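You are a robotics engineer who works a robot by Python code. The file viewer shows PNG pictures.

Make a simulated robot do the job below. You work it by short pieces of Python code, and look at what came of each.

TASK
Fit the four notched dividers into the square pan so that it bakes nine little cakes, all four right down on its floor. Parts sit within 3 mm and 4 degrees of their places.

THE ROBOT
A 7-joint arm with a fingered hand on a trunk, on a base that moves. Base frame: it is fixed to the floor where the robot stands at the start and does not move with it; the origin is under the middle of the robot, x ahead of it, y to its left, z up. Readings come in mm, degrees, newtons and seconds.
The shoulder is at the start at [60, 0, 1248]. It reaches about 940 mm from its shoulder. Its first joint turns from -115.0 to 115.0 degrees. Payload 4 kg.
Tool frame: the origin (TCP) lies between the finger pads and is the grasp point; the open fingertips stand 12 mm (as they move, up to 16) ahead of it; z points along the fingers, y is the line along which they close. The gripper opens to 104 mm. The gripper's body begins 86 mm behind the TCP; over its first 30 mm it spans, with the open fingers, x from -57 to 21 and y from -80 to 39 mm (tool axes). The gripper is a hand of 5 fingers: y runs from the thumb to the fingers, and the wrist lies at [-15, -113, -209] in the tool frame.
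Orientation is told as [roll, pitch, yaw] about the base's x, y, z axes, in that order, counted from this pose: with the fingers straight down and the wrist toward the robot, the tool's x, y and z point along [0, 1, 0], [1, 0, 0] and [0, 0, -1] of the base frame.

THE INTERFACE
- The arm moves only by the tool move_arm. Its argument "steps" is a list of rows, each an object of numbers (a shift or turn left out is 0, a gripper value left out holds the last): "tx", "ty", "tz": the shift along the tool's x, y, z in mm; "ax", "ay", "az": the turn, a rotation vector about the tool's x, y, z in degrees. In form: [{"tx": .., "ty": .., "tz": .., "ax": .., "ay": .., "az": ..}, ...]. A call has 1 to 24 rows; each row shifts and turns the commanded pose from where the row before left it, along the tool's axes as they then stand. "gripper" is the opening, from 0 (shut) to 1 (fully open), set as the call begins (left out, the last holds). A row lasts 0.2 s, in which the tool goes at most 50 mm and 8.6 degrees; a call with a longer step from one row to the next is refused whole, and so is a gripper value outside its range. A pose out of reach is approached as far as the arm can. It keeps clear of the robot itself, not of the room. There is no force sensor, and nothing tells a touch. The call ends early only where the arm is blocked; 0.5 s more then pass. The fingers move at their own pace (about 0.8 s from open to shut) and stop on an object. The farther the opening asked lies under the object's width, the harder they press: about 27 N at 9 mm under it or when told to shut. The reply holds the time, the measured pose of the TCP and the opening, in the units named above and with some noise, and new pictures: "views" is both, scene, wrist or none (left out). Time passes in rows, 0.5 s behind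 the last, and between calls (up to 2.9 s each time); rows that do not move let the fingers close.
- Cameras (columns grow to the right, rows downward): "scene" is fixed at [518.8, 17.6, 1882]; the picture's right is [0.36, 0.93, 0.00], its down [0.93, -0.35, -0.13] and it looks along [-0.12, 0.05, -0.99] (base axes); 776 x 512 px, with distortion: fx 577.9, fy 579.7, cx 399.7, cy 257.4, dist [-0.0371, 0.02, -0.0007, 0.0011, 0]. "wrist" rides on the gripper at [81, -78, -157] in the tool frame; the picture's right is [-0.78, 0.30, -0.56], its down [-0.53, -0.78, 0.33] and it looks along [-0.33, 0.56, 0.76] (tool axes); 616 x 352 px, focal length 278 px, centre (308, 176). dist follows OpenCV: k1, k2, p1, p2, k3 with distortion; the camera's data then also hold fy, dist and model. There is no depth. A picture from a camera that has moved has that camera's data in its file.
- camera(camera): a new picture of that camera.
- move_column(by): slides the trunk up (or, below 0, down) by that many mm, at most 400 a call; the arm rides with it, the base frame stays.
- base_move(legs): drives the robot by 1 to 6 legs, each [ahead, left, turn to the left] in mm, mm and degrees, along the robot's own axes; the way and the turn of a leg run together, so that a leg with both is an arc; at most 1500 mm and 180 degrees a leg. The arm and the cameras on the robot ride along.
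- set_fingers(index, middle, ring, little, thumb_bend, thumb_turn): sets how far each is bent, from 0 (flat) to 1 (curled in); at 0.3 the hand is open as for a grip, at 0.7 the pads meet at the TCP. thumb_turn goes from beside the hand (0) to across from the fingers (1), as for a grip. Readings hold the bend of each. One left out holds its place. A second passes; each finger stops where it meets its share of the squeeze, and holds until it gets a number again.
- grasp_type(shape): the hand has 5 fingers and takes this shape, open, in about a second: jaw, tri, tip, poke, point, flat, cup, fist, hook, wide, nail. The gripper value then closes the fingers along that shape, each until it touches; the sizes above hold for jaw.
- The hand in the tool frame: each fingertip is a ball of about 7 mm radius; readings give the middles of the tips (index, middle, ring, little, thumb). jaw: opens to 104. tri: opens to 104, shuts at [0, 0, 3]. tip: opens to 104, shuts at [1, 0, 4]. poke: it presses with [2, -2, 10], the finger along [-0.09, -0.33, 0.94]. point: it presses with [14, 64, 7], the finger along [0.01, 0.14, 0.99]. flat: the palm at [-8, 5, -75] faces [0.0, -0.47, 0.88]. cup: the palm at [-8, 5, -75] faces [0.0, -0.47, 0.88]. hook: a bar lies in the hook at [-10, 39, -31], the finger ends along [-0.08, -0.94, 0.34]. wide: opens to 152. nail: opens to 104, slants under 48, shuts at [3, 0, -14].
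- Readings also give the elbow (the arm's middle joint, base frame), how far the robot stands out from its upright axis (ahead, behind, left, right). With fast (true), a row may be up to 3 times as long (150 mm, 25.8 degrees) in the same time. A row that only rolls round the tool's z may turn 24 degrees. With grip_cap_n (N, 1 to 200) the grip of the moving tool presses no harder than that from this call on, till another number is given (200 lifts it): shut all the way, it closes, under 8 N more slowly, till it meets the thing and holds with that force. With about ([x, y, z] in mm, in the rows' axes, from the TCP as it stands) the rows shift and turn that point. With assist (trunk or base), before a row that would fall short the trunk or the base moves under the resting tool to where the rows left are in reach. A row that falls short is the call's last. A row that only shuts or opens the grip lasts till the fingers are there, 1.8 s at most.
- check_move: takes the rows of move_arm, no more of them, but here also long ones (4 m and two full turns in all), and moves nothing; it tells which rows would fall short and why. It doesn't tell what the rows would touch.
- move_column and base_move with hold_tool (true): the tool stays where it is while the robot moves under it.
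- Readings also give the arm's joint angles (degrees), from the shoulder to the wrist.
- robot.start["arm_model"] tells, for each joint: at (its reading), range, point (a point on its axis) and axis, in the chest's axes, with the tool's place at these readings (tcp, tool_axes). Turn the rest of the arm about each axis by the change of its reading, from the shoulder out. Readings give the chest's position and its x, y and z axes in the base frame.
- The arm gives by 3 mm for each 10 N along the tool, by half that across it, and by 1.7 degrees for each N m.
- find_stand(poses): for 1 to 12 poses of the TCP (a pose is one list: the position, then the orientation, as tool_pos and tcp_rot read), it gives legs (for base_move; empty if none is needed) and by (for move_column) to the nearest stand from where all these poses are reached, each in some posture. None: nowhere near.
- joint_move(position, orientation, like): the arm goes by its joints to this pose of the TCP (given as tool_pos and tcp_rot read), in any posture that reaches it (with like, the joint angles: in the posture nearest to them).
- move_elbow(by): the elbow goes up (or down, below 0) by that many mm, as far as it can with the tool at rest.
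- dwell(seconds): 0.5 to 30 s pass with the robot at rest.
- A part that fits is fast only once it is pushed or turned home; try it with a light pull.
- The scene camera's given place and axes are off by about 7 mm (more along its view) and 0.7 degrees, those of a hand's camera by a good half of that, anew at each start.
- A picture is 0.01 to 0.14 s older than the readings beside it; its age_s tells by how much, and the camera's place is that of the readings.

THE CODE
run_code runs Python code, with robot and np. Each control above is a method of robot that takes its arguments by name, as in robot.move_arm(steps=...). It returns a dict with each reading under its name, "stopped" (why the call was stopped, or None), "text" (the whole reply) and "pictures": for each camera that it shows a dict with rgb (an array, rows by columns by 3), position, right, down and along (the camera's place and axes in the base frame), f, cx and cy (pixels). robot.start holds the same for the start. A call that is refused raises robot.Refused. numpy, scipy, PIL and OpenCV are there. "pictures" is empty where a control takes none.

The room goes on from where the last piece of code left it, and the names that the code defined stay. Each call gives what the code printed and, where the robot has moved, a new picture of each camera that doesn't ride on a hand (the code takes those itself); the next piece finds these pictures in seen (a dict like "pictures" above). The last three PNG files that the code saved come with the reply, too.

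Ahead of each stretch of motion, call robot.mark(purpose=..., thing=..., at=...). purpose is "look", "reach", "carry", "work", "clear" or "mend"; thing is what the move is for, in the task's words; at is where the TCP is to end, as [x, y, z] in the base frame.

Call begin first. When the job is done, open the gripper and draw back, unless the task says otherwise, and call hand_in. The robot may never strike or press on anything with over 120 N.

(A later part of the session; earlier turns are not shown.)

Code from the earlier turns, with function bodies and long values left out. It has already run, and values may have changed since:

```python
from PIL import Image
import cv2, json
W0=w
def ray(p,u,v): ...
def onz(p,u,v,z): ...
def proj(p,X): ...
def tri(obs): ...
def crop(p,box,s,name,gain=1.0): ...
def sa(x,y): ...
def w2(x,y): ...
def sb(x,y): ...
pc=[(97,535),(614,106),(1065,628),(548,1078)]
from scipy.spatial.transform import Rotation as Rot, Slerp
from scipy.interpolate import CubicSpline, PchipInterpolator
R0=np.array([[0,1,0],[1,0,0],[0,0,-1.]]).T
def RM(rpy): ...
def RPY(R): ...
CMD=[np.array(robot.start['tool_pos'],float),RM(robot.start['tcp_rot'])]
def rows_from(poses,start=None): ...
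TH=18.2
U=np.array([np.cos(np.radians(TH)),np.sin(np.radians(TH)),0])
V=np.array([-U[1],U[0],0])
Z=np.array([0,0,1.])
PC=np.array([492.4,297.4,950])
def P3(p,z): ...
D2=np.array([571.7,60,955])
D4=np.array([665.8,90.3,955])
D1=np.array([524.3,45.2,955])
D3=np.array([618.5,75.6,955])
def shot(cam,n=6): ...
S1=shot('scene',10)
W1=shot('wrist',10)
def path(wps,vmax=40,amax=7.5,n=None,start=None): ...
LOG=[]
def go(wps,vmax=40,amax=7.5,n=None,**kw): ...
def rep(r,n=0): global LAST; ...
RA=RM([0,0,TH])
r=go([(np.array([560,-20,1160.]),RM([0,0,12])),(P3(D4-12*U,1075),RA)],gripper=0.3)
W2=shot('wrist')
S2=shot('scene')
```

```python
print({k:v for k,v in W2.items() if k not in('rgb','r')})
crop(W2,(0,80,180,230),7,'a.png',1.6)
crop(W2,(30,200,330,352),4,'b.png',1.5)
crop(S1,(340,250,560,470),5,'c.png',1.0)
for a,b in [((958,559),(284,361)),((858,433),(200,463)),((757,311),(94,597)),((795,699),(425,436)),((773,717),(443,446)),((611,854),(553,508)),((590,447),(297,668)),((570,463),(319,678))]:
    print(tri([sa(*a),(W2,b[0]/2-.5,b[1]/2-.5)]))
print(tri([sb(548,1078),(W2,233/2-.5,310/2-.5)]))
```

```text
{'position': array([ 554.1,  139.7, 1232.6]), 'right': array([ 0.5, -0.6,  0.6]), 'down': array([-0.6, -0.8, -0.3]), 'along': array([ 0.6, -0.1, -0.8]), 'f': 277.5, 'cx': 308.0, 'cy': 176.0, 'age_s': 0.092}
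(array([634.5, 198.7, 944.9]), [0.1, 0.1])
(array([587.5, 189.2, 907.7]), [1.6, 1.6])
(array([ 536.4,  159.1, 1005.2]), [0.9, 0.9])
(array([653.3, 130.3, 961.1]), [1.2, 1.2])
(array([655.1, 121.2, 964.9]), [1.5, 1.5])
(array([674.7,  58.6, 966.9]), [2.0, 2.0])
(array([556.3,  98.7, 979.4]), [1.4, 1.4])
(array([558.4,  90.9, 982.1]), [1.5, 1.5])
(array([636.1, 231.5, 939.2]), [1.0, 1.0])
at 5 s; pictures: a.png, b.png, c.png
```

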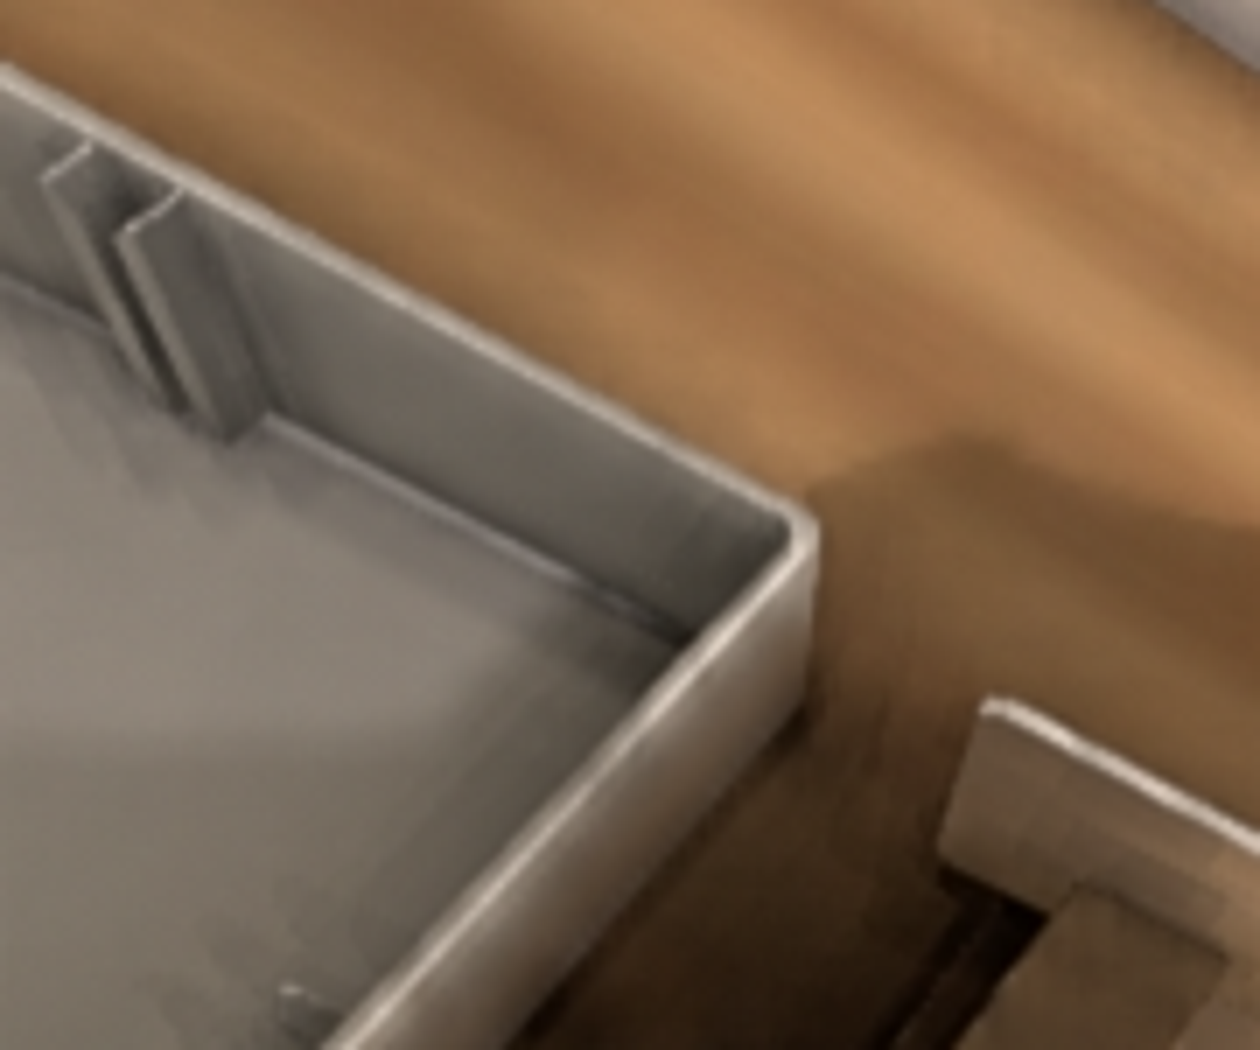

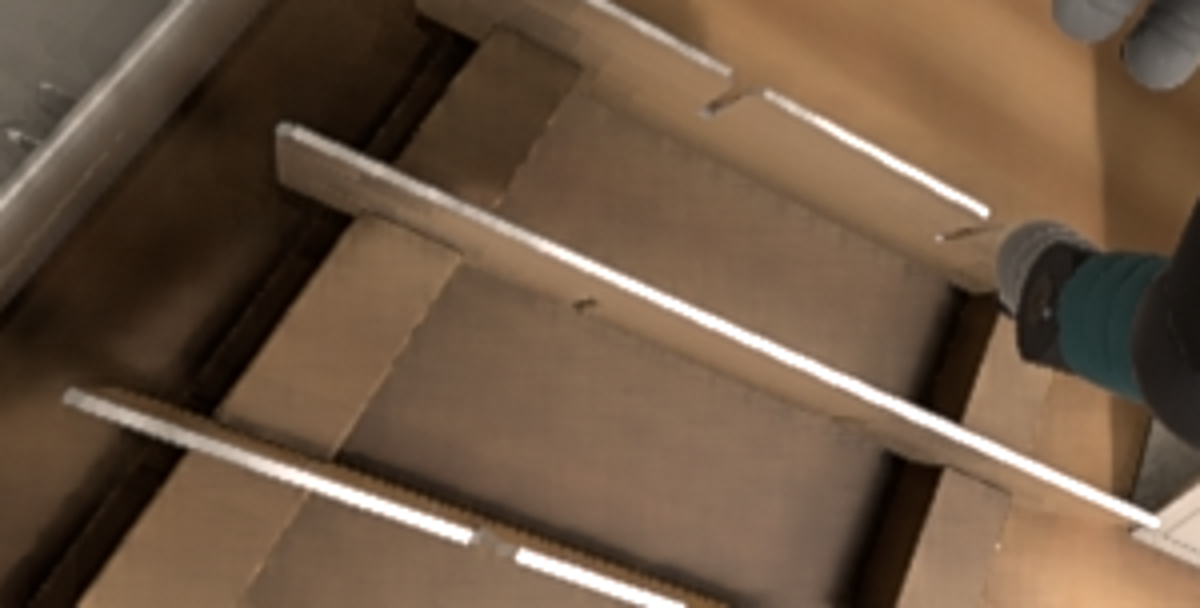

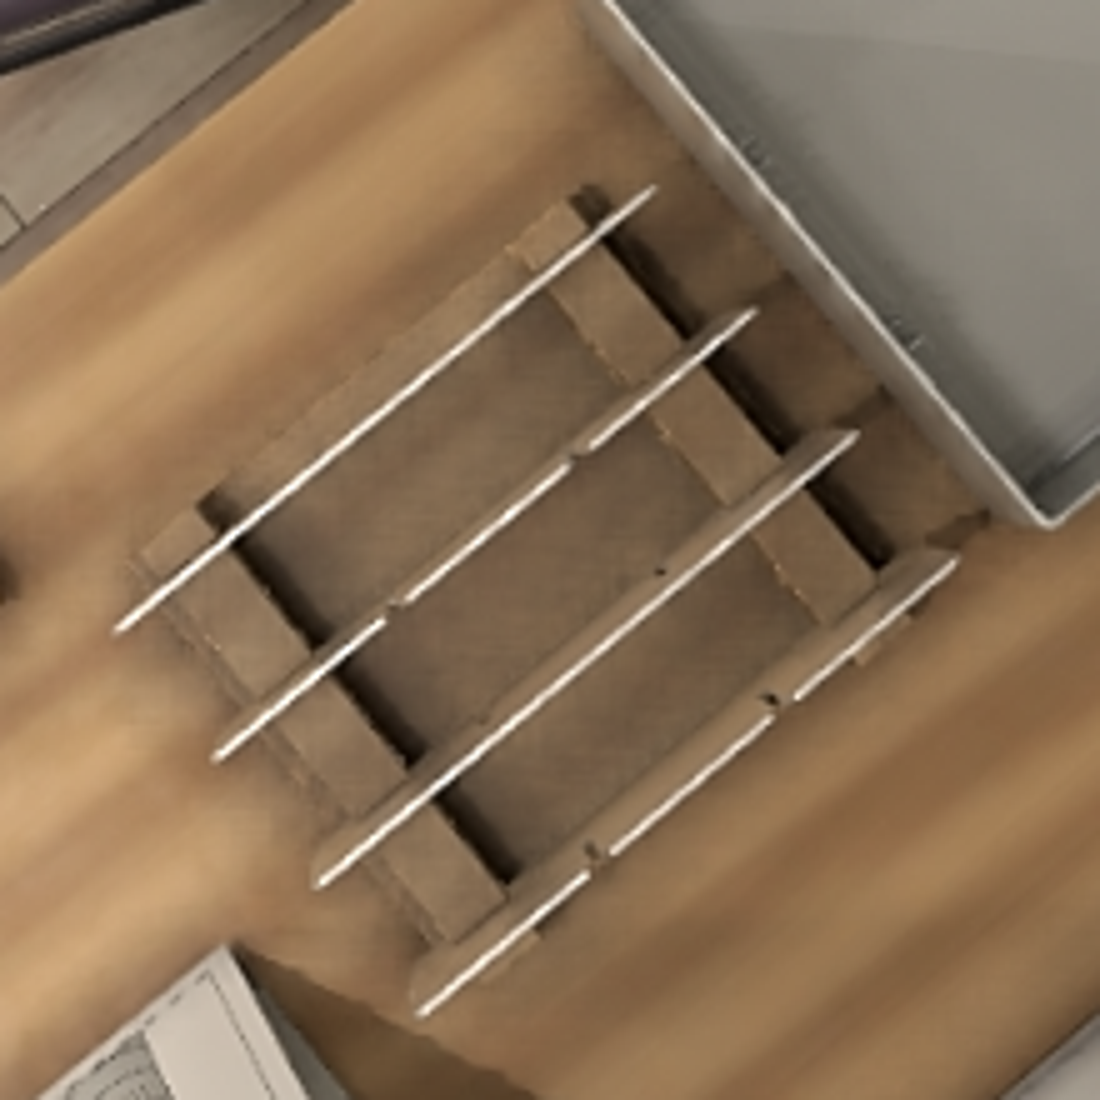

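```python
np.set_printoptions(precision=3,suppress=True)
def camR(p): return np.array([p['right'],p['down'],p['along']]).T
for p,tp,tr in [(W0,robot.start['tool_pos'],robot.start['tcp_rot']),(W2,LAST['tool_pos'],LAST['tcp_rot']),(W2,CMD[0],RPY(CMD[1]))]:
    R=RM(tr);print(R.T@(p['position']-np.array(tp)),(R.T@camR(p)).T.ravel())
rs=[robot.camera(camera='wrist') for i in range(3)]
print(rs[0].keys(),rs[0]['text'])
for q in rs: print(q['pictures']['wrist']['position'],q['pictures']['wrist']['along'])
```

```text
[  81.3  -76.7 -157.2] [-0.775  0.297 -0.557 -0.535 -0.777  0.332 -0.335  0.555  0.761]
[  81.464  -77.755 -157.893] [-0.777  0.295 -0.555 -0.533 -0.778  0.332 -0.334  0.554  0.762]
[  81.816  -78.683 -157.6  ] [-0.774  0.298 -0.559 -0.536 -0.778  0.328 -0.338  0.553  0.762]
dict_keys(['stopped', 'text', 'taken', 'pictures']) taken
[ 554.1  139.7 1232.6] [ 0.631 -0.148 -0.762]
[ 554.1  139.7 1232.6] [ 0.631 -0.148 -0.762]
[ 554.1  139.7 1232.6] [ 0.631 -0.148 -0.762]
at 5 s; pictures: none, as the robot has not moved
```

```python
from scipy.ndimage import map_coordinates
from scipy.optimize import least_squares
from PIL import ImageDraw
def lum(p):
    if 'L' not in p: p['L']=p['rgb'][...,2].astype(float)*0.6+p['rgb'][...,1]*0.4
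    return p['L']
def samp(p,xy): return map_coordinates(lum(p),[xy[...,1],xy[...,0]],order=3,mode='nearest')
def ridge(p,a,b,hw=3.0,step=4,minc=25):
    a=np.array(a,float);b=np.array(b,float);Ln=np.linalg.norm(b-a);d=(b-a)/Ln;n=np.array([-d[1],d[0]])
    out=[];t=np.arange(-hw-3,hw+3.01,0.1)
    for s in np.linspace(0,Ln,max(2,int(Ln/step))):
        c=a+s*d
        g=c+t[:,None,None]*n+np.arange(-2,2.1,1)[None,:,None]*d
        pr=samp(p,g).mean(1)
        m=np.abs(t)<=hw;i=np.argmax(np.where(m,pr,-1))
        lo=pr[max(0,i-40):i+1].min();hi=pr[i:i+41].min()
        if pr[i]-max(lo,hi)<minc: continue
        j=i
        while j>0 and pr[j]>(pr[i]+lo)/2:j-=1
        k=i
        while k<len(t)-1 and pr[k]>(pr[i]+hi)/2:k+=1
        out.append(c+n*(t[j]+t[k])/2)
    return np.array(out)
def fitl(pts):
    c=pts.mean(0);d=np.linalg.svd(pts-c)[2][0];return c,d
def endpt(p,pts,e,win=4):
    # end of a bright strip near pixel e, along the line through pts
    e=np.array(e,float);k=np.argsort(np.linalg.norm(pts-e,axis=1))[:8];c,d=fitl(pts[k])
    if (e-c)@d<0:d=-d
    s0=(e-c)@d;t=np.arange(-win,win+.01,.05);pr=samp(p,c+(s0+t)[:,None]*d)
    g=np.gradient(pr);m=np.abs(t)<win-1.5;i=np.argmin(np.where(m,g,0))
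    return c+(s0+t[i])*d
def strip(p,a,b,ea=True,eb=True,**k):
    a=np.array(a,float);b=np.array(b,float);d=(b-a)/np.linalg.norm(b-a)
    pts=ridge(p,a+4*d,b-4*d,**k)
    return pts,(endpt(p,pts,a) if ea else None),(endpt(p,pts,b) if eb else None)
PICS={'S1':S1,'W1':W1,'W2':W2}
OBS=[]  # (pic, kind, object, spec, pixels)
def addstrip(pn,obj,a,b,sa_=None,sb_=None,**k):
    pts,ea,eb=strip(PICS[pn],a,b,sa_ is not None,sb_ is not None,**k)
    OBS.append((pn,'line',obj,None,pts))
    if sa_: OBS.append((pn,'end',obj,sa_,ea[None]))
    if sb_: OBS.append((pn,'end',obj,sb_,eb[None]))
A=lambda x,y:sa(x,y)[1:]
B=lambda x,y:sb(x,y)[1:]
H=lambda x,y:(x/2-.5,y/2-.5)
addstrip('S1','d1',A(117,632),A(657,187),'-e','+e')
addstrip('S1','d2',A(215,760),A(385,620),'-e','-o');addstrip('S1','d2',A(408,601),A(570,463),'-i','+i');addstrip('S1','d2',A(590,447),A(757,311),'+o','+e')
addstrip('S1','d3',A(317,886),A(858,433),'-e','+e')
addstrip('S1','d4',A(418,1016),A(590,872),'-e','-o');addstrip('S1','d4',A(611,854),A(773,717),'-i','+i');addstrip('S1','d4',A(795,699),A(958,559),'+o','+e')
C6=lambda x,y:(x/6-.5,y/6-.5)
addstrip('W1','d1',C6(0,452),C6(962,765),None,'-e')
addstrip('W1','d2',C6(0,226),C6(243,316),None,'+o');addstrip('W1','d2',C6(290,335),C6(657,468),'+i','-i');addstrip('W1','d2',C6(700,485),C6(1010,602),'-o','-e')
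addstrip('W1','d3',C6(0,15),C6(1053,456),None,'-e')
addstrip('W1','d4',C6(474,38),C6(787,180),'+i','-i');addstrip('W1','d4',C6(822,198),C6(1097,322),'-o','-e')
addstrip('W2','d4',H(283,361),H(425,436),'+e','+o');addstrip('W2','d4',H(442,446),H(554,508),'+i','-i')
addstrip('W2','d3',H(199,463),H(630,658),'+e',None)
addstrip('W2','d2',H(93,597),H(297,668),'+e','+o',hw=4);addstrip('W2','d2',H(318,678),H(380,700),'+i',None,hw=4)
def inset(a,b,k=6):
    a=np.array(a);b=np.array(b);d=(b-a)/np.linalg.norm(b-a);return a+k*d,b-k*d
for nm,i,j in[('u-',0,1),('v+',1,2),('u+',2,3),('v-',3,0)]:
    addstrip('S1','p'+nm,*inset(B(*pc[i]),B(*pc[j])),minc=15)
addstrip('W2','pu+',H(0,181),H(222,305),minc=15);addstrip('W2','pv-',H(226,320),H(0,568),minc=15)
def show(pn,box,s,name,lines=(),gain=1.3,pts=True):
    p=PICS[pn] if isinstance(pn,str) else pn
    a=np.clip(p['rgb']*gain,0,255).astype(np.uint8)
    im=Image.fromarray(a).crop(box).resize(((box[2]-box[0])*s,(box[3]-box[1])*s),Image.BICUBIC);dr=ImageDraw.Draw(im)
    T=lambda q:((q[0]+.5-box[0])*s,(q[1]+.5-box[1])*s)
    if pts:
      for o in OBS:
        if isinstance(pn,str) and o[0]==pn:
            for q in o[4]:
                x,y=T(q);dr.ellipse([x-2,y-2,x+2,y+2],fill='red' if o[1]=='line' else 'blue')
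    for l,col in lines: dr.line([T(q) for q in l],fill=col,width=1)
    im.save(name)
show('S1',(350,150,660,460),4,'a.png',gain=1);show('W1',(0,0,210,170),5,'b.png');show('W2',(0,80,330,352),4,'c.png')
```

```text
at 5 s; pictures: a.png, b.png, c.png
```

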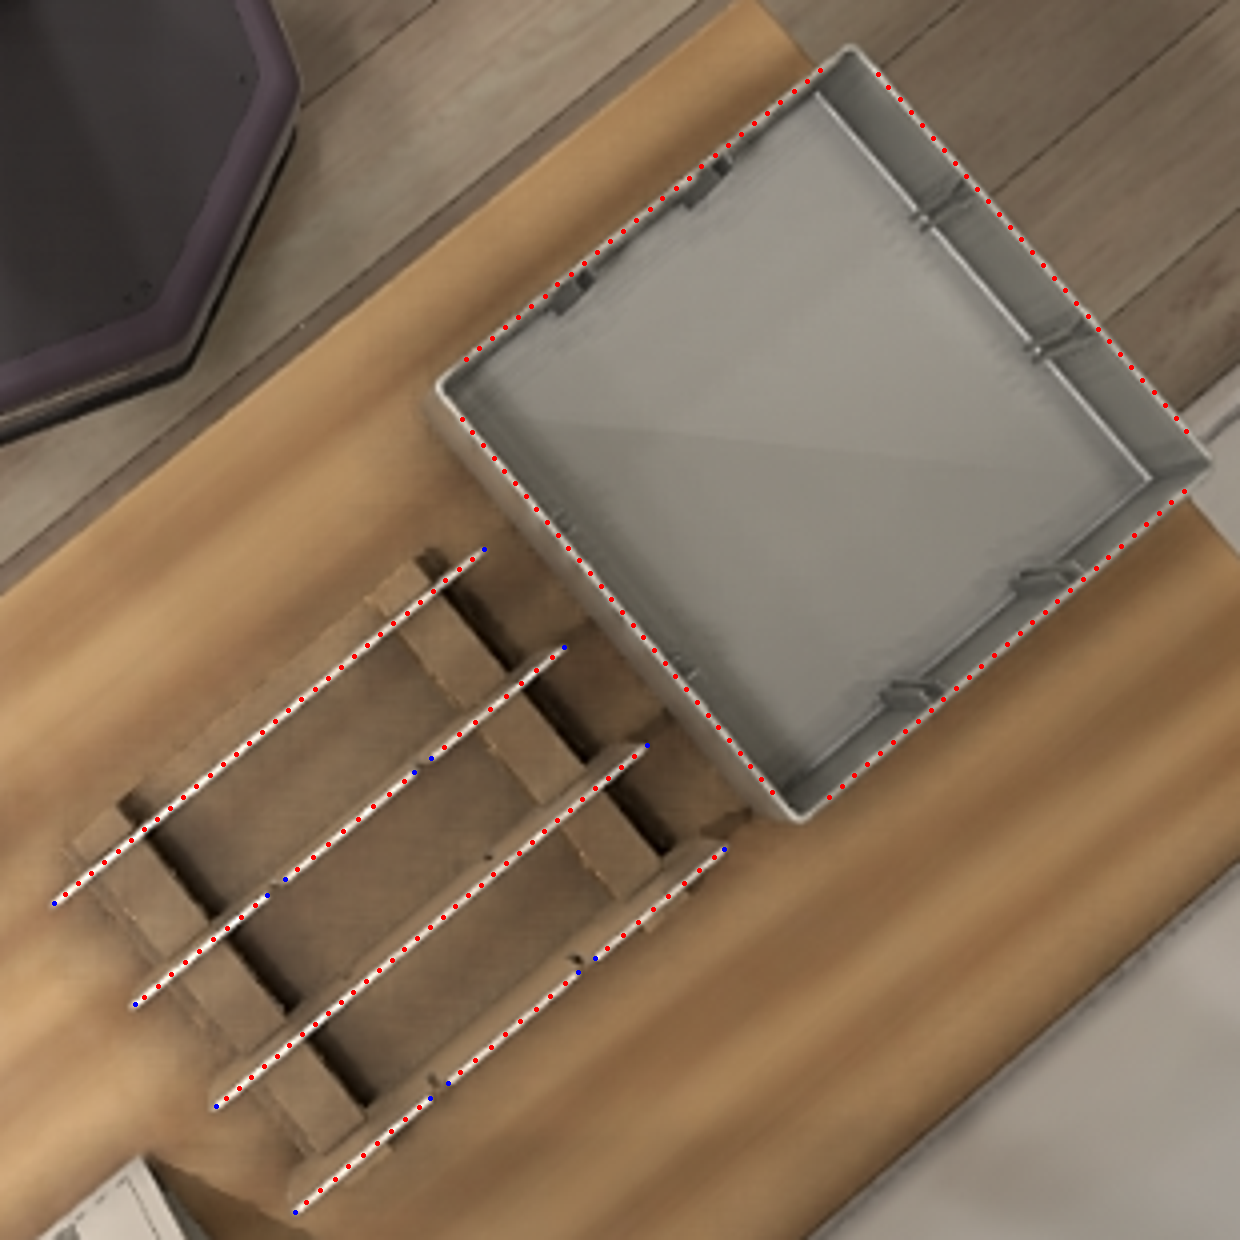

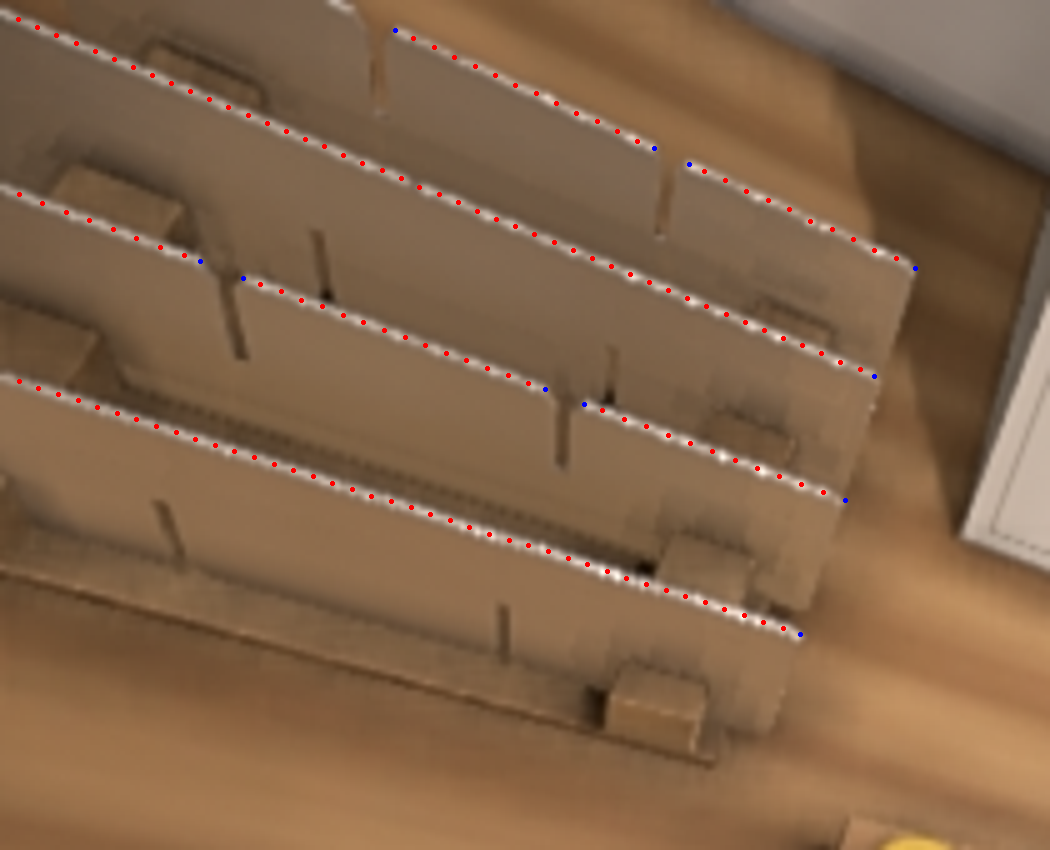

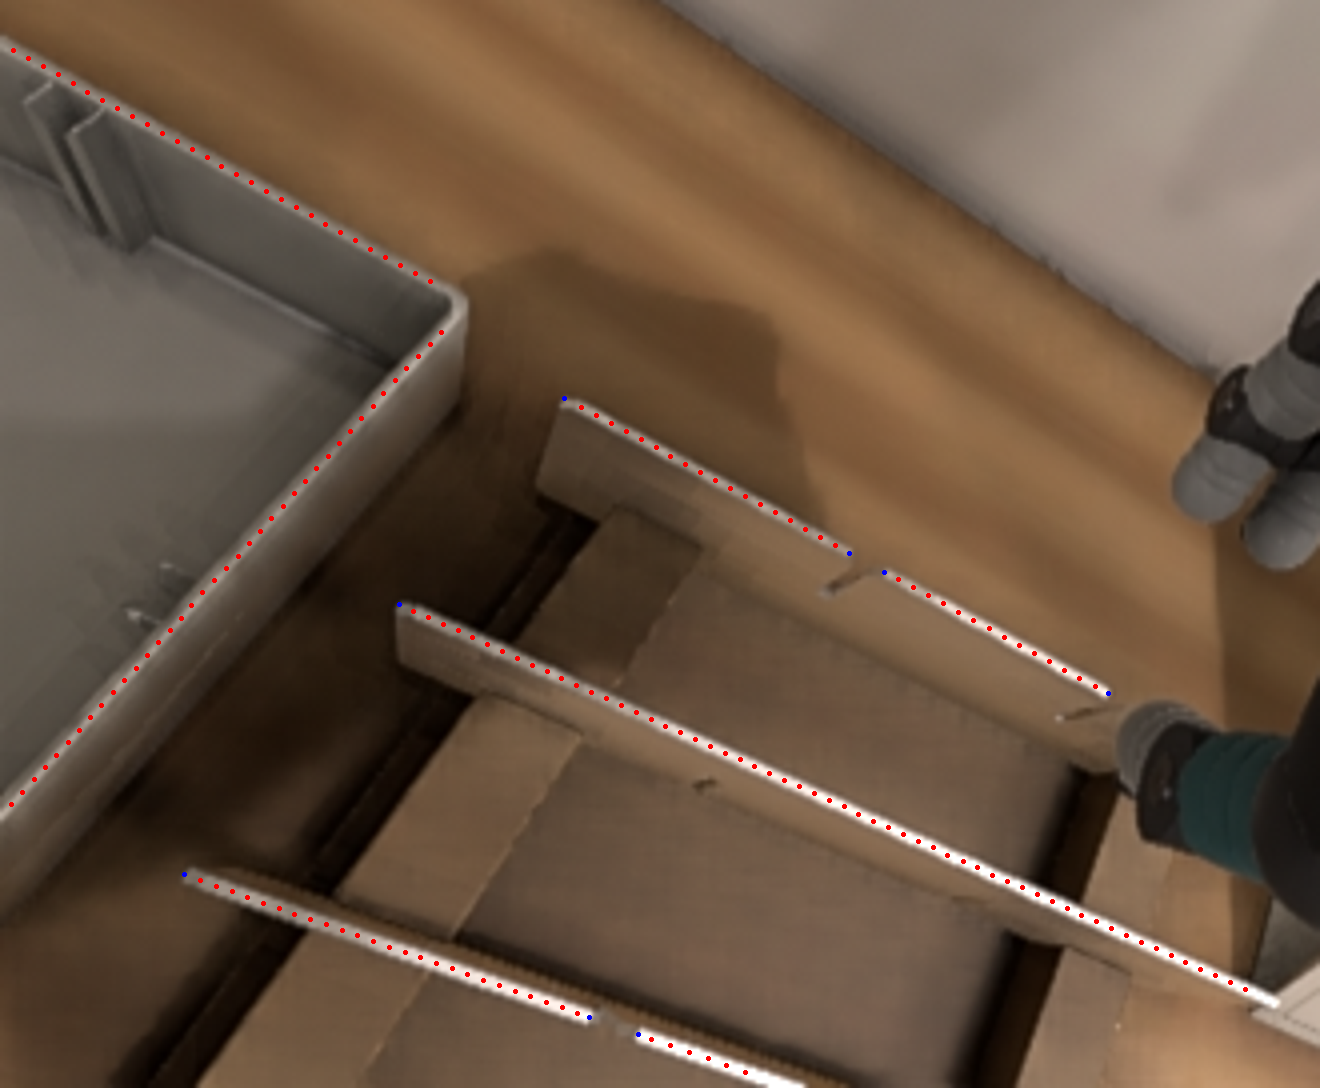

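```python
PAR={} # name: [value, prior mean, sigma]
def addp(n,v,s): 
    v=np.atleast_1d(np.array(v,float));PAR[n]=[v.copy(),v.copy(),np.ones(len(v))*s]
def uv(p): return np.array([p@U,p@V])
addp('sc_t',[0,0,0],np.array([4,4,7]));addp('sc_r',[0,0,0],0.5)
addp('wr_t',[0,0,0],2.5);addp('wr_r',[0,0,0],0.3)
addp('wr_f',[0],0.003);addp('sc_f',[0],0.003)
for n,D in zip(['d1','d2','d3','d4'],[D1,D2,D3,D4]): addp(n,[*uv(D),0],np.array([30,30,3]))
addp('ztop',968,30);addp('L',219,20);addp('no',36.7,5);addp('ch',4.5,3);addp('bl_s',0,.5);addp('bl_w',0,.5)
addp('pan',[*uv(PC),0],np.array([30,30,3]));addp('zrim',958,30);addp('Wr',223,20)
def regpic(n,p):
    PICS[n]=p
    if n[0]=='W': addp(n+'_t',[0,0,0],0.4);addp(n+'_r',[0,0,0],0.08)
regpic('W1',W1);regpic('W2',W2)
def val(): return {k:v[0] for k,v in PAR.items()}
def cam(pn,x=None):
    x=x or val();p=PICS[pn] if isinstance(pn,str) else pn
    R=camR(p);u_,_,vt=np.linalg.svd(R);R=u_@vt
    if 'dist' in p: t=x['sc_t'];r=x['sc_r'];f=1+x['sc_f'][0]
    else:
        t=x['wr_t'];r=x['wr_r'];f=1+x['wr_f'][0]
        if isinstance(pn,str): t=t+x[pn+'_t'];r=r+x[pn+'_r']
    R2=R@Rot.from_rotvec(r,degrees=True).as_matrix()
    q={k:p[k] for k in('cx','cy','dist') if k in p};q['f']=p['f']*f;q['fy']=p.get('fy',p['f'])*f
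    q['cx']=p['cx']-.5;q['cy']=p['cy']-.5
    q.update(position=p['position']+R@t,right=R2[:,0],down=R2[:,1],along=R2[:,2]);return q
def frame(c):
    a=np.radians(c[2]);return c[0]*U+c[1]*V,np.cos(a)*U+np.sin(a)*V,-np.sin(a)*U+np.cos(a)*V
def objline(obj,x):
    if obj[0]=='d':
        o,u,v=frame(x[obj]);return o+Z*x['ztop'][0],v
    if obj[0]=='p':
        o,u,v=frame(x['pan']);s=1 if obj[2]=='+' else -1;h=x['Wr'][0]/2
        return (o+Z*x['zrim'][0]+s*h*u,v) if obj[1]=='u' else (o+Z*x['zrim'][0]+s*h*v,u)
    return EXTRA[obj](x)
EXTRA={}
def along(spec,x):
    s=1 if spec[0]=='+' else -1
    return s*{'e':x['L'][0]/2,'o':x['no'][0]+x['ch'][0],'i':x['no'][0]-x['ch'][0]}[spec[1]], s*(-1 if spec[1]=='o' else 1)
def undist(c,px):
    if 'dist' in c:
        K=np.array([[c['f'],0,c['cx']],[0,c['fy'],c['cy']],[0,0,1.]])
        return cv2.undistortPoints(px[:,None].astype(float),K,np.array(c['dist'],float))[:,0]
    return (px-[c['cx'],c['cy']])/[c['f'],c['fy']]
def lineres(c,o,d,px):
    n=camR(c).T@np.cross(o-c['position'],d);q=undist(c,px)
    return (q@n[:2]+n[2])/np.hypot(n[0],n[1])*c['f']
def resid(x,detail=False):
    cs={};out=[]
    for pn,kind,obj,spec,px in OBS:
        if len(px)==0: continue
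        if pn not in cs: cs[pn]=cam(pn,x)
        c=cs[pn]
        if kind=='line':
            o,d=objline(obj,x);r=lineres(c,o,d,px);w=1/(0.2 if obj[0]!='p' else 0.3)*min(1,np.sqrt(3/len(px)))
        elif kind=='end':
            o,d=objline(obj,x);s,sg=along(spec,x);e=proj(c,[o+s*d,o+(s+sg)*d]);t=e[1]-e[0];t/=np.linalg.norm(t)
            r=np.array([(px[0]-e[0])@t-x['bl_s' if pn[0]=='S' else 'bl_w'][0]]);w=1/0.35
        elif kind=='pt':
            r=(px[0]-proj(c,EXTRA[obj](x))[0]);w=1/(spec or .5)
        if detail: print(pn,kind,obj,spec,len(px),'mean %.2f rms %.2f'%(r.mean(),np.sqrt((r**2).mean())) if kind!='pt' else r)
        out.append(r*w)
    return np.concatenate(out)
def solve(showk=None):
    ks=list(PAR);sz=np.cumsum([0]+[len(PAR[k][0]) for k in ks])
    m=np.concatenate([PAR[k][1] for k in ks]);s=np.concatenate([PAR[k][2] for k in ks])
    un=lambda v:{k:v[sz[i]:sz[i+1]] for i,k in enumerate(ks)}
    f=lambda v:np.r_[resid(un(v)),(v-m)/s]
    sol=least_squares(f,np.concatenate([PAR[k][0] for k in ks]),x_scale=s,loss='soft_l1',f_scale=2)
    sd=un(np.sqrt(np.diag(np.linalg.inv(sol.jac.T@sol.jac))));x=un(sol.x)
    for k in ks:
        PAR[k][0]=x[k].copy()
        if showk is None or k in showk: print(k,np.round(x[k],3 if k[-1]=='f' else 2),'+-',np.round(sd[k],2))
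    print('cost',sol.cost,len(sol.fun))
solve();_=resid(val(),True)
```

```text
sc_t [-0.78 -1.96 -5.11] +- [3.4  3.27 4.  ]
sc_r [ 0.01 -0.33 -0.32] +- [0.22 0.22 0.2 ]
wr_t [0.17 0.7  0.76] +- [2.25 2.25 2.39]
wr_r [ 0.17  0.1  -0.16] +- [0.17 0.15 0.15]
wr_f [0.001] +- [0.]
sc_f [-0.001] +- [0.]
d1 [ 508.43 -123.99    0.38] +- [2.45 2.41 0.23]
d2 [ 558.25 -124.      0.36] +- [2.53 2.42 0.2 ]
d3 [ 608.06 -123.03    0.32] +- [2.63 2.46 0.21]
d4 [ 657.81 -123.57    0.36] +- [2.75 2.5  0.21]
ztop [970.34] +- [2.68]
L [220.42] +- [0.98]
no [37.34] +- [0.15]
ch [4.41] +- [0.3]
bl_s [-0.28] +- [0.21]
bl_w [-0.11] +- [0.3]
pan [556.41 128.72   0.38] +- [2.38 2.49 0.22]
zrim [955.11] +- [3.59]
Wr [226.85] +- [1.15]
W1_t [-0.1   0.04 -0.01] +- [0.4  0.4  0.39]
W1_r [-0.   -0.02  0.01] +- [0.07 0.08 0.07]
W2_t [ 0.11 -0.02  0.02] +- [0.4  0.39 0.39]
W2_r [ 0.02  0.03 -0.02] +- [0.08 0.08 0.07]
cost 25.184720464217712 643
S1 line d1 None 32 mean -0.04 rms 0.06
S1 end d1 -e 1 mean -0.31 rms 0.31
S1 end d1 +e 1 mean 0.19 rms 0.19
S1 line d2 None 9 mean 0.01 rms 0.02
S1 end d2 -e 1 mean -0.74 rms 0.74
S1 end d2 -o 1 mean -0.13 rms 0.13
S1 line d2 None 8 mean -0.02 rms 0.04
S1 end d2 -i 1 mean 0.26 rms 0.26
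S1 end d2 +i 1 mean 0.03 rms 0.03
S1 line d2 None 8 mean -0.04 rms 0.06
S1 end d2 +o 1 mean 0.42 rms 0.42
S1 end d2 +e 1 mean -0.05 rms 0.05
S1 line d3 None 33 mean 0.02 rms 0.06
S1 end d3 -e 1 mean -0.39 rms 0.39
S1 end d3 +e 1 mean 0.00 rms 0.00
S1 line d4 None 9 mean 0.04 rms 0.06
S1 end d4 -e 1 mean 0.05 rms 0.05
S1 end d4 -o 1 mean 0.04 rms 0.04
S1 line d4 None 8 mean 0.01 rms 0.04
S1 end d4 -i 1 mean 0.33 rms 0.33
S1 end d4 +i 1 mean 0.36 rms 0.36
S1 line d4 None 8 mean 0.03 rms 0.04
S1 end d4 +o 1 mean 0.28 rms 0.28
S1 end d4 +e 1 mean -1.30 rms 1.30
W1 line d1 None 40 mean 0.04 rms 0.08
W1 end d1 -e 1 mean 0.45 rms 0.45
W1 line d2 None 8 mean 0.00 rms 0.04
W1 end d2 +o 1 mean 0.08 rms 0.08
W1 line d2 None 14 mean -0.01 rms 0.06
W1 end d2 +i 1 mean 0.42 rms 0.42
W1 end d2 -i 1 mean -0.22 rms 0.22
W1 line d2 None 11 mean 0.01 rms 0.05
W1 end d2 -o 1 mean -0.09 rms 0.09
W1 end d2 -e 1 mean 0.64 rms 0.64
W1 line d3 None 45 mean -0.02 rms 0.06
W1 end d3 -e 1 mean -0.73 rms 0.73
W1 line d4 None 12 mean -0.02 rms 0.08
W1 end d4 +i 1 mean -0.05 rms 0.05
W1 end d4 -i 1 mean -0.06 rms 0.06
W1 line d4 None 10 mean 0.01 rms 0.12
W1 end d4 -o 1 mean -0.22 rms 0.22
W1 end d4 -e 1 mean 0.03 rms 0.03
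W2 line d4 None 18 mean 0.02 rms 0.06
W2 end d4 +e 1 mean 0.59 rms 0.59
W2 end d4 +o 1 mean -0.23 rms 0.23
W2 line d4 None 14 mean -0.06 rms 0.09
W2 end d4 +i 1 mean -0.10 rms 0.10
W2 end d4 -i 1 mean -0.02 rms 0.02
W2 line d3 None 57 mean -0.01 rms 0.08
W2 end d3 +e 1 mean -0.47 rms 0.47
W2 line d2 None 25 mean 0.04 rms 0.09
W2 end d2 +e 1 mean 0.47 rms 0.47
W2 end d2 +o 1 mean 0.04 rms 0.04
W2 line d2 None 6 mean -0.00 rms 0.03
W2 end d2 +i 1 mean -0.50 rms 0.50
S1 line pu- None 28 mean 0.05 rms 0.11
S1 line pv+ None 29 mean -0.06 rms 0.14
S1 line pu+ None 29 mean -0.06 rms 0.12
S1 line pv- None 30 mean -0.02 rms 0.06
W2 line pu+ None 29 mean 0.01 rms 0.07
W2 line pv- None 39 mean 0.02 rms 0.18
at 5 s; pictures: none, as the robot has not moved
```

```python
MT=np.array([81.4,-77.6,-157.4]);MR=np.array([[-0.776,0.296,-0.556],[-0.534,-0.7775,0.332],[-0.3345,0.5545,0.7615]]).T
u_,_,vt=np.linalg.svd(MR);MR=u_@vt
def toolpose(p):
    R=camR(p);u_,_,vt=np.linalg.svd(R);R=u_@vt@MR.T
    return p['position']-R@MT,R
def circ(c,X,r):
    d=X-c['position'];d/=np.linalg.norm(d);a=np.cross(d,[1,0,0]);a/=np.linalg.norm(a);b=np.cross(d,a)
    t=np.linspace(0,2*np.pi,60);return proj(c,X+r*(np.cos(t)[:,None]*a+np.sin(t)[:,None]*b))
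tp,R=toolpose(W2);print(tp,RPY(R))
c=cam('W2');ls=[(circ(c,tp+R@np.array(LAST['fingertips'][i]),7),'red') for i in(0,1,4)]
show('W2',(260,160,380,300),8,'a.png',ls,gain=1.8,pts=False)
tp,R=toolpose(W1);print(tp,RPY(R))
c=cam('W1');ls=[(circ(c,tp+R@np.array(robot.start['fingertips'][i]),7),'red') for i in(0,1,2,4)]
show('W1',(240,140,400,352),5,'b.png',ls,gain=1.8,pts=False)
```

```text
[ 653.114   85.885 1075.365] [-0.248  0.139 18.224]
[ 415.762 -215.184 1221.224] [-0.065 -0.023  0.07 ]
at 5 s; pictures: a.png, b.png
```

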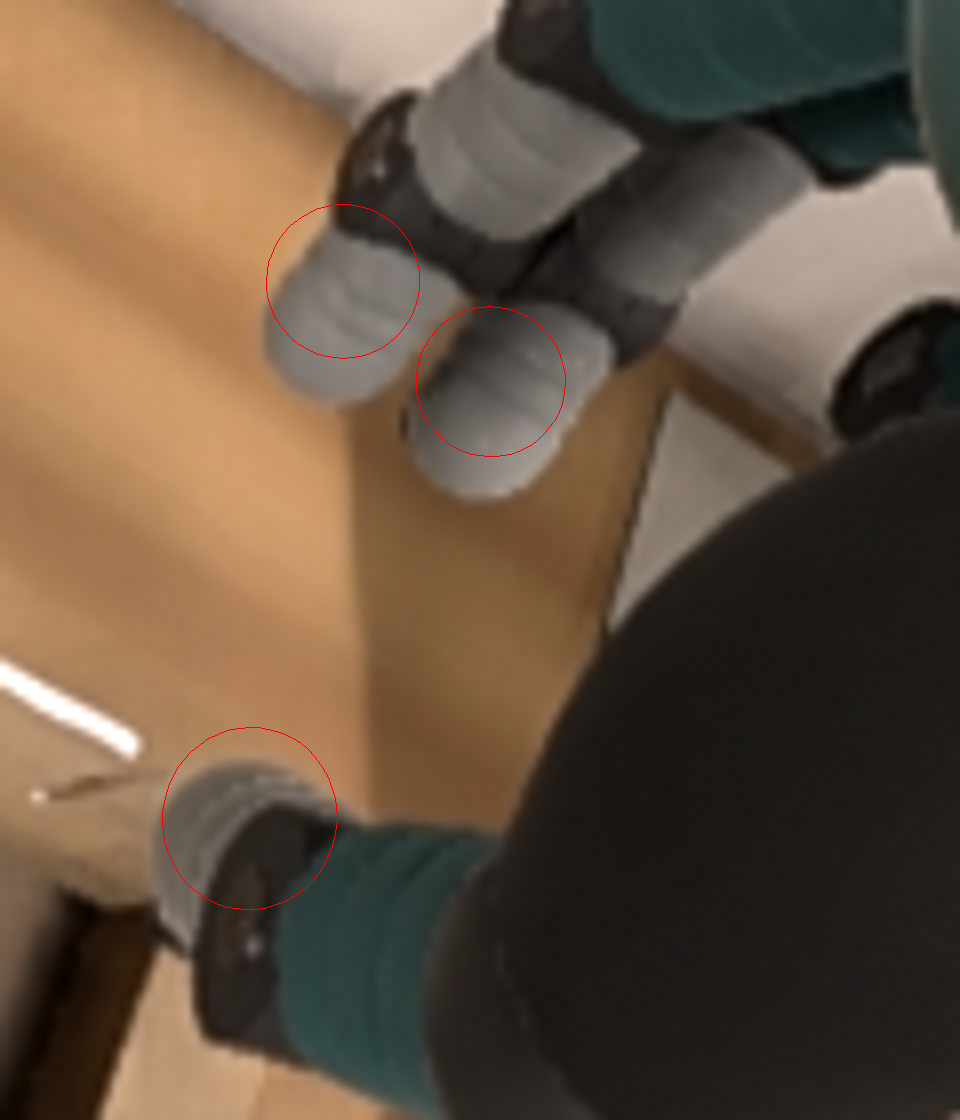

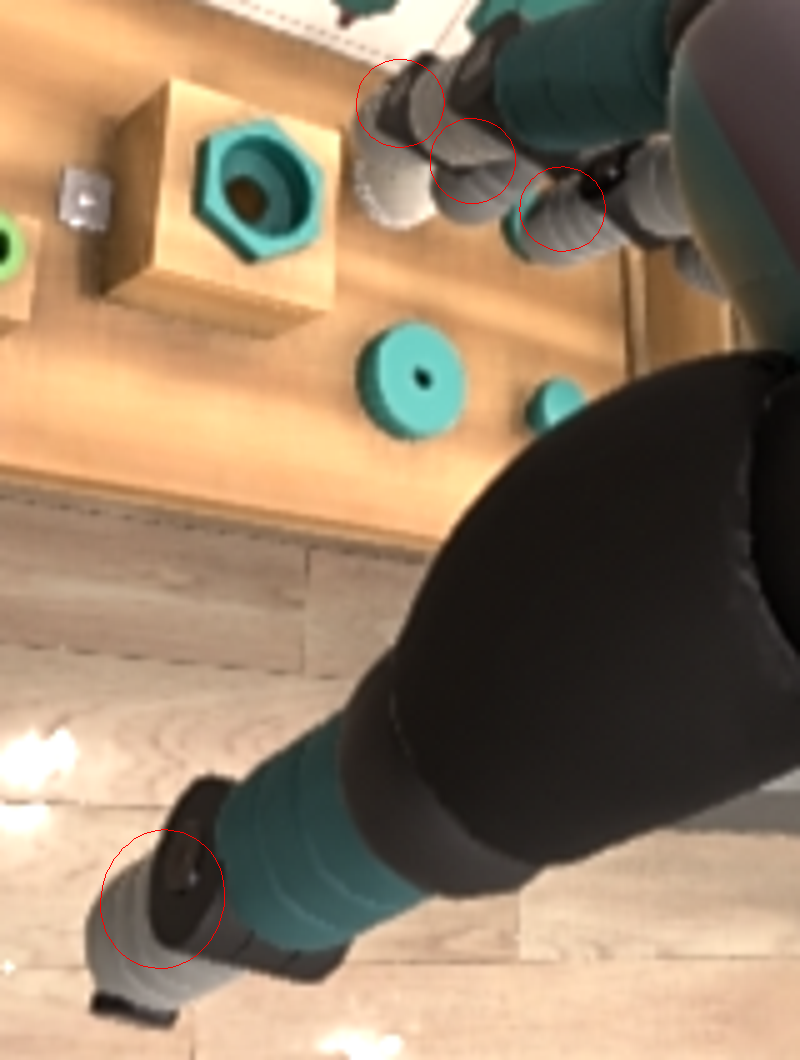

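```python
def toolpic(p):
    q=dict(p);q.update(position=MT.copy(),right=MR[:,0],down=MR[:,1],along=MR[:,2]);return q
PICS['T']=toolpic(W2);addp('T_t',[0,0,0],0.3);addp('T_r',[0,0,0],0.05)
def addtip(name,X,px,sig):
    X=np.array(X,float);EXTRA[name]=lambda x,X=X:X
    OBS.append(('T','pt',name,sig,np.array([px],float)))
C8=lambda x,y:(260+x/8-.5,160+y/8-.5);C5=lambda x,y:(240+x/5-.5,140+y/5-.5)
addtip('t1',[8.1,23.6,4.0],C8(338,330),.7);addtip('t2',[-9.8,23.4,4.1],C8(483,425),.7);addtip('t3',[-0.6,-24.1,3.3],C8(242,851),1.)
addtip('t4',[-10.9,58.7,4.0],C5(473,182),1.);addtip('t5',[-0.4,-58.9,2.0],C5(149,936),1.5)
solve()
for o in OBS[-5:]: print(o[2],o[4][0]-proj(cam('T'),EXTRA[o[2]](0))[0])
x=val()
# divider height from the lower corners
def onplane(c,px,o,n):
    a,d=ray(c,*px);return a+d*((o-a)@n)/(d@n)
for pn,ob,px in[('W2','d4',(538/4-.5,80+487/4-.5)),('W2','d3',(398/4-.5,80+659/4-.5)),('W1','d1',(770/5-.5,735/5-.5)),('W1','d1',(503/5-.5,604/5-.5)),('W1','d2',(562/5-.5,468/5-.5)),('W1','d2',(242/5-.5,358/5-.5)),('W1','d2',(808/5-.5,610/5-.5))]:
    o,u,v=frame(x[ob]);X=onplane(cam(pn),px,o-u,u);print(ob,(X-o)@v,X[2],x['ztop'][0]-X[2])
o,u,v=frame(x['pan'])
for px in[(47,180),(90,147),(118,238),(180,192),(228,442),(270,415),(178,412)]:
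    q=(px[0]/7-.5,80+px[1]/7-.5)
    for du in(112,102):
        X=onplane(cam('W2'),q,o+du*u,u);print(px,du,round((X-o)@v,1),round(X[2],1),end=' | ')
    print()
```

```text
sc_t [-0.05 -1.49 -6.78] +- [3.29 3.13 3.33]
sc_r [-0.07 -0.23 -0.5 ] +- [0.2  0.21 0.17]
wr_t [ 1.01 -2.7   0.9 ] +- [0.66 0.79 1.49]
wr_r [ 0.29  0.05 -0.28] +- [0.16 0.14 0.13]
wr_f [0.001] +- [0.]
sc_f [-0.001] +- [0.]
d1 [ 511.68 -123.11    0.54] +- [0.93 1.11 0.21]
d2 [ 561.55 -122.98    0.52] +- [1.   1.03 0.17]
d3 [ 611.42 -121.85    0.48] +- [1.09 1.04 0.18]
d4 [ 661.24 -122.26    0.52] +- [1.21 1.02 0.19]
ztop [971.49] +- [1.76]
L [220.66] +- [0.89]
no [37.37] +- [0.14]
ch [4.42] +- [0.3]
bl_s [-0.29] +- [0.21]
bl_w [-0.11] +- [0.3]
pan [559.09 130.18   0.56] +- [1.24 1.42 0.2 ]
zrim [955.78] +- [3.01]
Wr [227.26] +- [1.1]
W1_t [-0.11  0.04  0.  ] +- [0.4  0.39 0.39]
W1_r [-0.01 -0.02  0.01] +- [0.07 0.08 0.07]
W2_t [ 0.11 -0.01  0.02] +- [0.4  0.39 0.39]
W2_r [ 0.01  0.03 -0.02] +- [0.08 0.08 0.07]
T_t [ 0.01 -0.05  0.  ] +- [0.3 0.3 0.3]
T_r [ 0.01 -0.   -0.  ] +- [0.05 0.05 0.05]
cost 29.757155249893987 659
t1 [0.044 0.868]
t2 [-0.291  0.315]
t3 [-0.024 -1.759]
t4 [ 1.102 -0.681]
t5 [-0.845  0.662]
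d4 109.76909189760194 903.2721492080186 68.22203293326538
d3 110.01237542798576 905.0434769939211 66.4507051473629
d1 -111.47206621239125 901.990037695617 69.50414444566695
d1 -37.65017776743264 936.687809344651 34.80637279663301
d2 -37.55457597402759 937.0666015728573 34.42758056842672
d2 37.408062669637175 936.2362450477204 35.257937093563555
d2 -110.78102375212067 902.7192371697465 68.77494497153748
(47, 180) 112 -24.7 937.4 | (47, 180) 102 -39.3 967.1 | 
(90, 147) 112 -32.8 954.3 | (90, 147) 102 -46.6 982.2 | 
(118, 238) 112 -30.8 931.2 | (118, 238) 102 -44.8 961.4 | 
(180, 192) 112 -42.1 955.6 | (180, 192) 102 -55.0 983.4 | 
(228, 442) 112 -33.3 875.1 | (228, 442) 102 -47.0 911.0 | 
(270, 415) 112 -42.0 896.0 | (270, 415) 102 -54.9 929.8 | 
(178, 412) 112 -27.2 876.9 | (178, 412) 102 -41.5 912.6 |
at 5 s; pictures: none, as the robot has not moved
```

```python
np.set_printoptions(precision=2,suppress=True)
x=val();o,u,v=frame(x['d4']);G4=o+Z*957.5;RA=RM([0,0,TH+x['d4'][2]])
robot.mark(purpose='reach',thing='notched divider (notches up, farthest in the rack)',at=G4.tolist())
r=go([(G4+Z*45,RA),(G4,RA)],vmax=25,gripper=0.2)
W3=shot('wrist');W3['r']=r
tp,R=toolpose(W3);print(tp,RPY(R))
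crop(W3,(0,0,616,352),2,'a.png',1.3)
```

```text
rows 6 stopped None cmd [666.35  90.38 957.5 ] [0.0, 0.0, 18.72] meas [665.8, 88.3, 958.5] [0.1, 0.0, 18.7] w 20.1 
 tips [[8.7, 18.1, 3.8], [-9.5, 18.0, 4.4], [-24.8, -7.3, -54.5], [-37.2, -7.1, -61.2], [0.2, -18.8, 2.9]] 
 joints [5.1, 56.6, 13.5, 86.6, 15.6, 2.3, -35.2] chest [2.9, 0.9, 1249.2]
[667.23  89.07 957.92] [ 0.05  0.01 18.8 ]
at 6 s; pictures: scene, a.png
```

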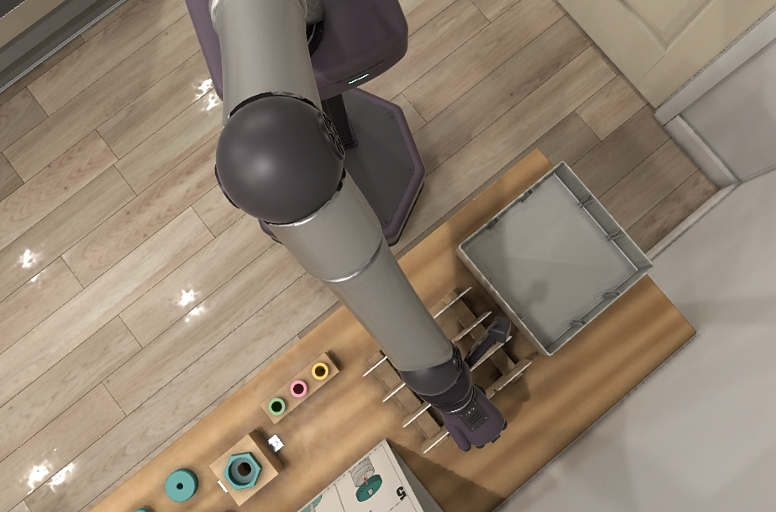

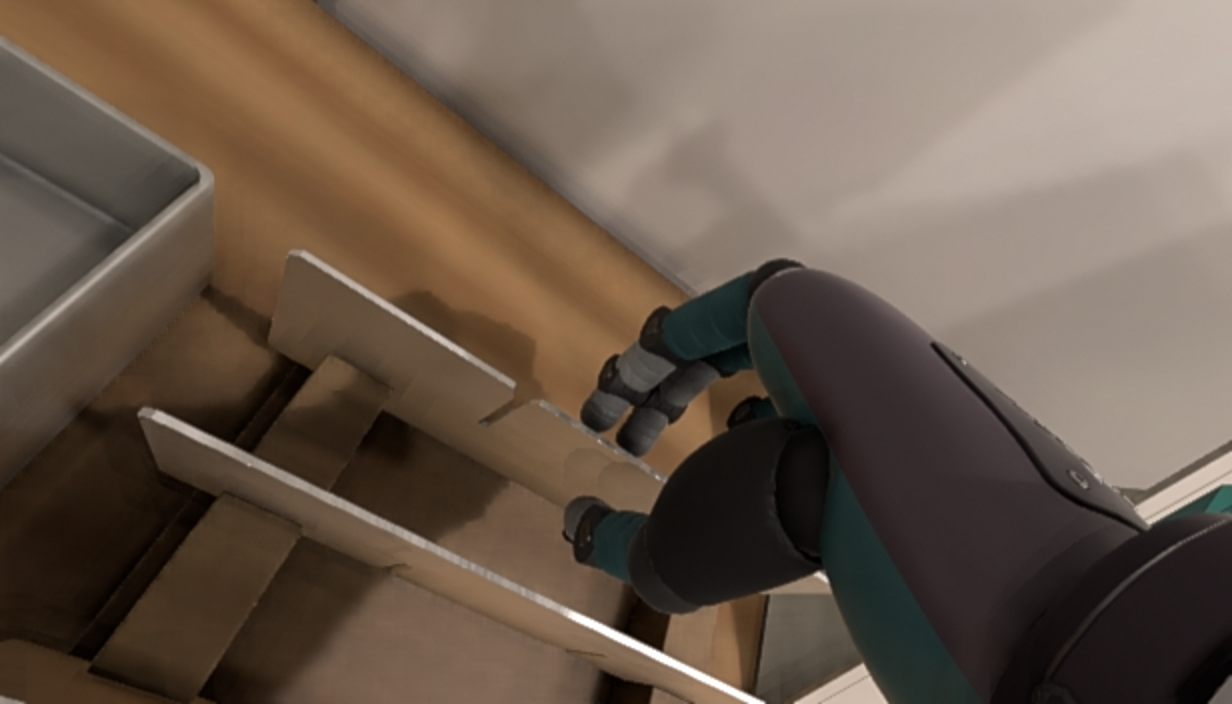

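```python
regpic('W3',W3)
addstrip('W3','d4',H(292,252),H(515,386),None,'+o',minc=15);addstrip('W3','d4',H(538,401),H(585,431),'+i',None,minc=12)
addstrip('W3','d3',H(142,411),H(750,699),None,None,hw=4,minc=15)
addstrip('W3','pu+',H(0,40),H(198,166),minc=15);addstrip('W3','pv-',H(202,184),H(0,360),minc=15)
solve(['sc_t','sc_r','wr_t','wr_r','d1','d2','d3','d4','ztop','L','no','ch','pan','zrim','Wr','W3_t','W3_r'])
x=val()
def seg(c,a,b,n=12): return proj(c,np.linspace(a,b,n))
def plate_lines(c,o,v,w,up,L=None,Hh=68.5):
    # o top centre, v along, w up
    L=L or val()['L'][0];no=val()['no'][0]
    ls=[seg(c,o-v*L/2,o+v*L/2),seg(c,o-v*L/2-w*Hh,o+v*L/2-w*Hh)]
    for s in(-1,1):
        ls.append(seg(c,o+s*v*L/2,o+s*v*L/2-w*Hh))
        ls.append(seg(c,o+s*v*no-w*Hh/2,o+s*v*no-w*(0 if up else Hh)))
    return ls
c=cam('W3');ls=[]
for ob,up in(('d4',1),('d3',0)):
    o,u,v=frame(x[ob]);ls+=[(l,'lime') for l in plate_lines(c,o+Z*x['ztop'][0]-u,v,Z,up)]
show('W3',(50,110,330,310),5,'a.png',ls,gain=1.6)
show('W3',(50,110,330,310),5,'b.png',gain=1.6,pts=False)
def tpose(pn):
    x=val();p=PICS[pn];R=camR(p);u_,_,vt=np.linalg.svd(R);R=u_@vt
    q=dict(position=p['position']+R@x[pn+'_t']);R=R@Rot.from_rotvec(x[pn+'_r'],degrees=True).as_matrix()
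    q.update(right=R[:,0],down=R[:,1],along=R[:,2]);return toolpose(q)
tp,R=tpose('W3');o,u,v=frame(x['d4']);print('plate top centre in tool',R.T@(o+Z*x['ztop'][0]-tp),R.T@v*100)
```

```text
sc_t [-0.87 -1.66 -8.15] +- [3.15 3.13 3.29]
sc_r [-0.11 -0.17 -0.59] +- [0.2  0.2  0.17]
wr_t [ 0.93 -2.28  0.93] +- [0.61 0.76 1.48]
wr_r [ 0.39  0.08 -0.28] +- [0.15 0.12 0.13]
d1 [ 512.44 -123.15    0.62] +- [0.78 1.01 0.21]
d2 [ 562.47 -123.      0.62] +- [0.81 0.91 0.17]
d3 [ 612.55 -121.76    0.56] +- [0.86 0.92 0.17]
d4 [ 662.53 -122.13    0.58] +- [0.94 0.89 0.18]
ztop [969.97] +- [1.52]
L [221.13] +- [0.77]
no [37.51] +- [0.12]
ch [4.62] +- [0.25]
pan [559.83 131.36   0.71] +- [1.06 1.06 0.19]
zrim [953.29] +- [1.77]
Wr [228.4] +- [0.75]
W3_t [ 0.24  0.23 -0.23] +- [0.36 0.36 0.37]
W3_r [-0.04  0.02 -0.  ] +- [0.08 0.08 0.06]
cost 38.02207673612972 840
plate top centre in tool [  2.     1.19 -11.79] [100.     0.     0.02]
at 6 s; pictures: a.png, b.png
```

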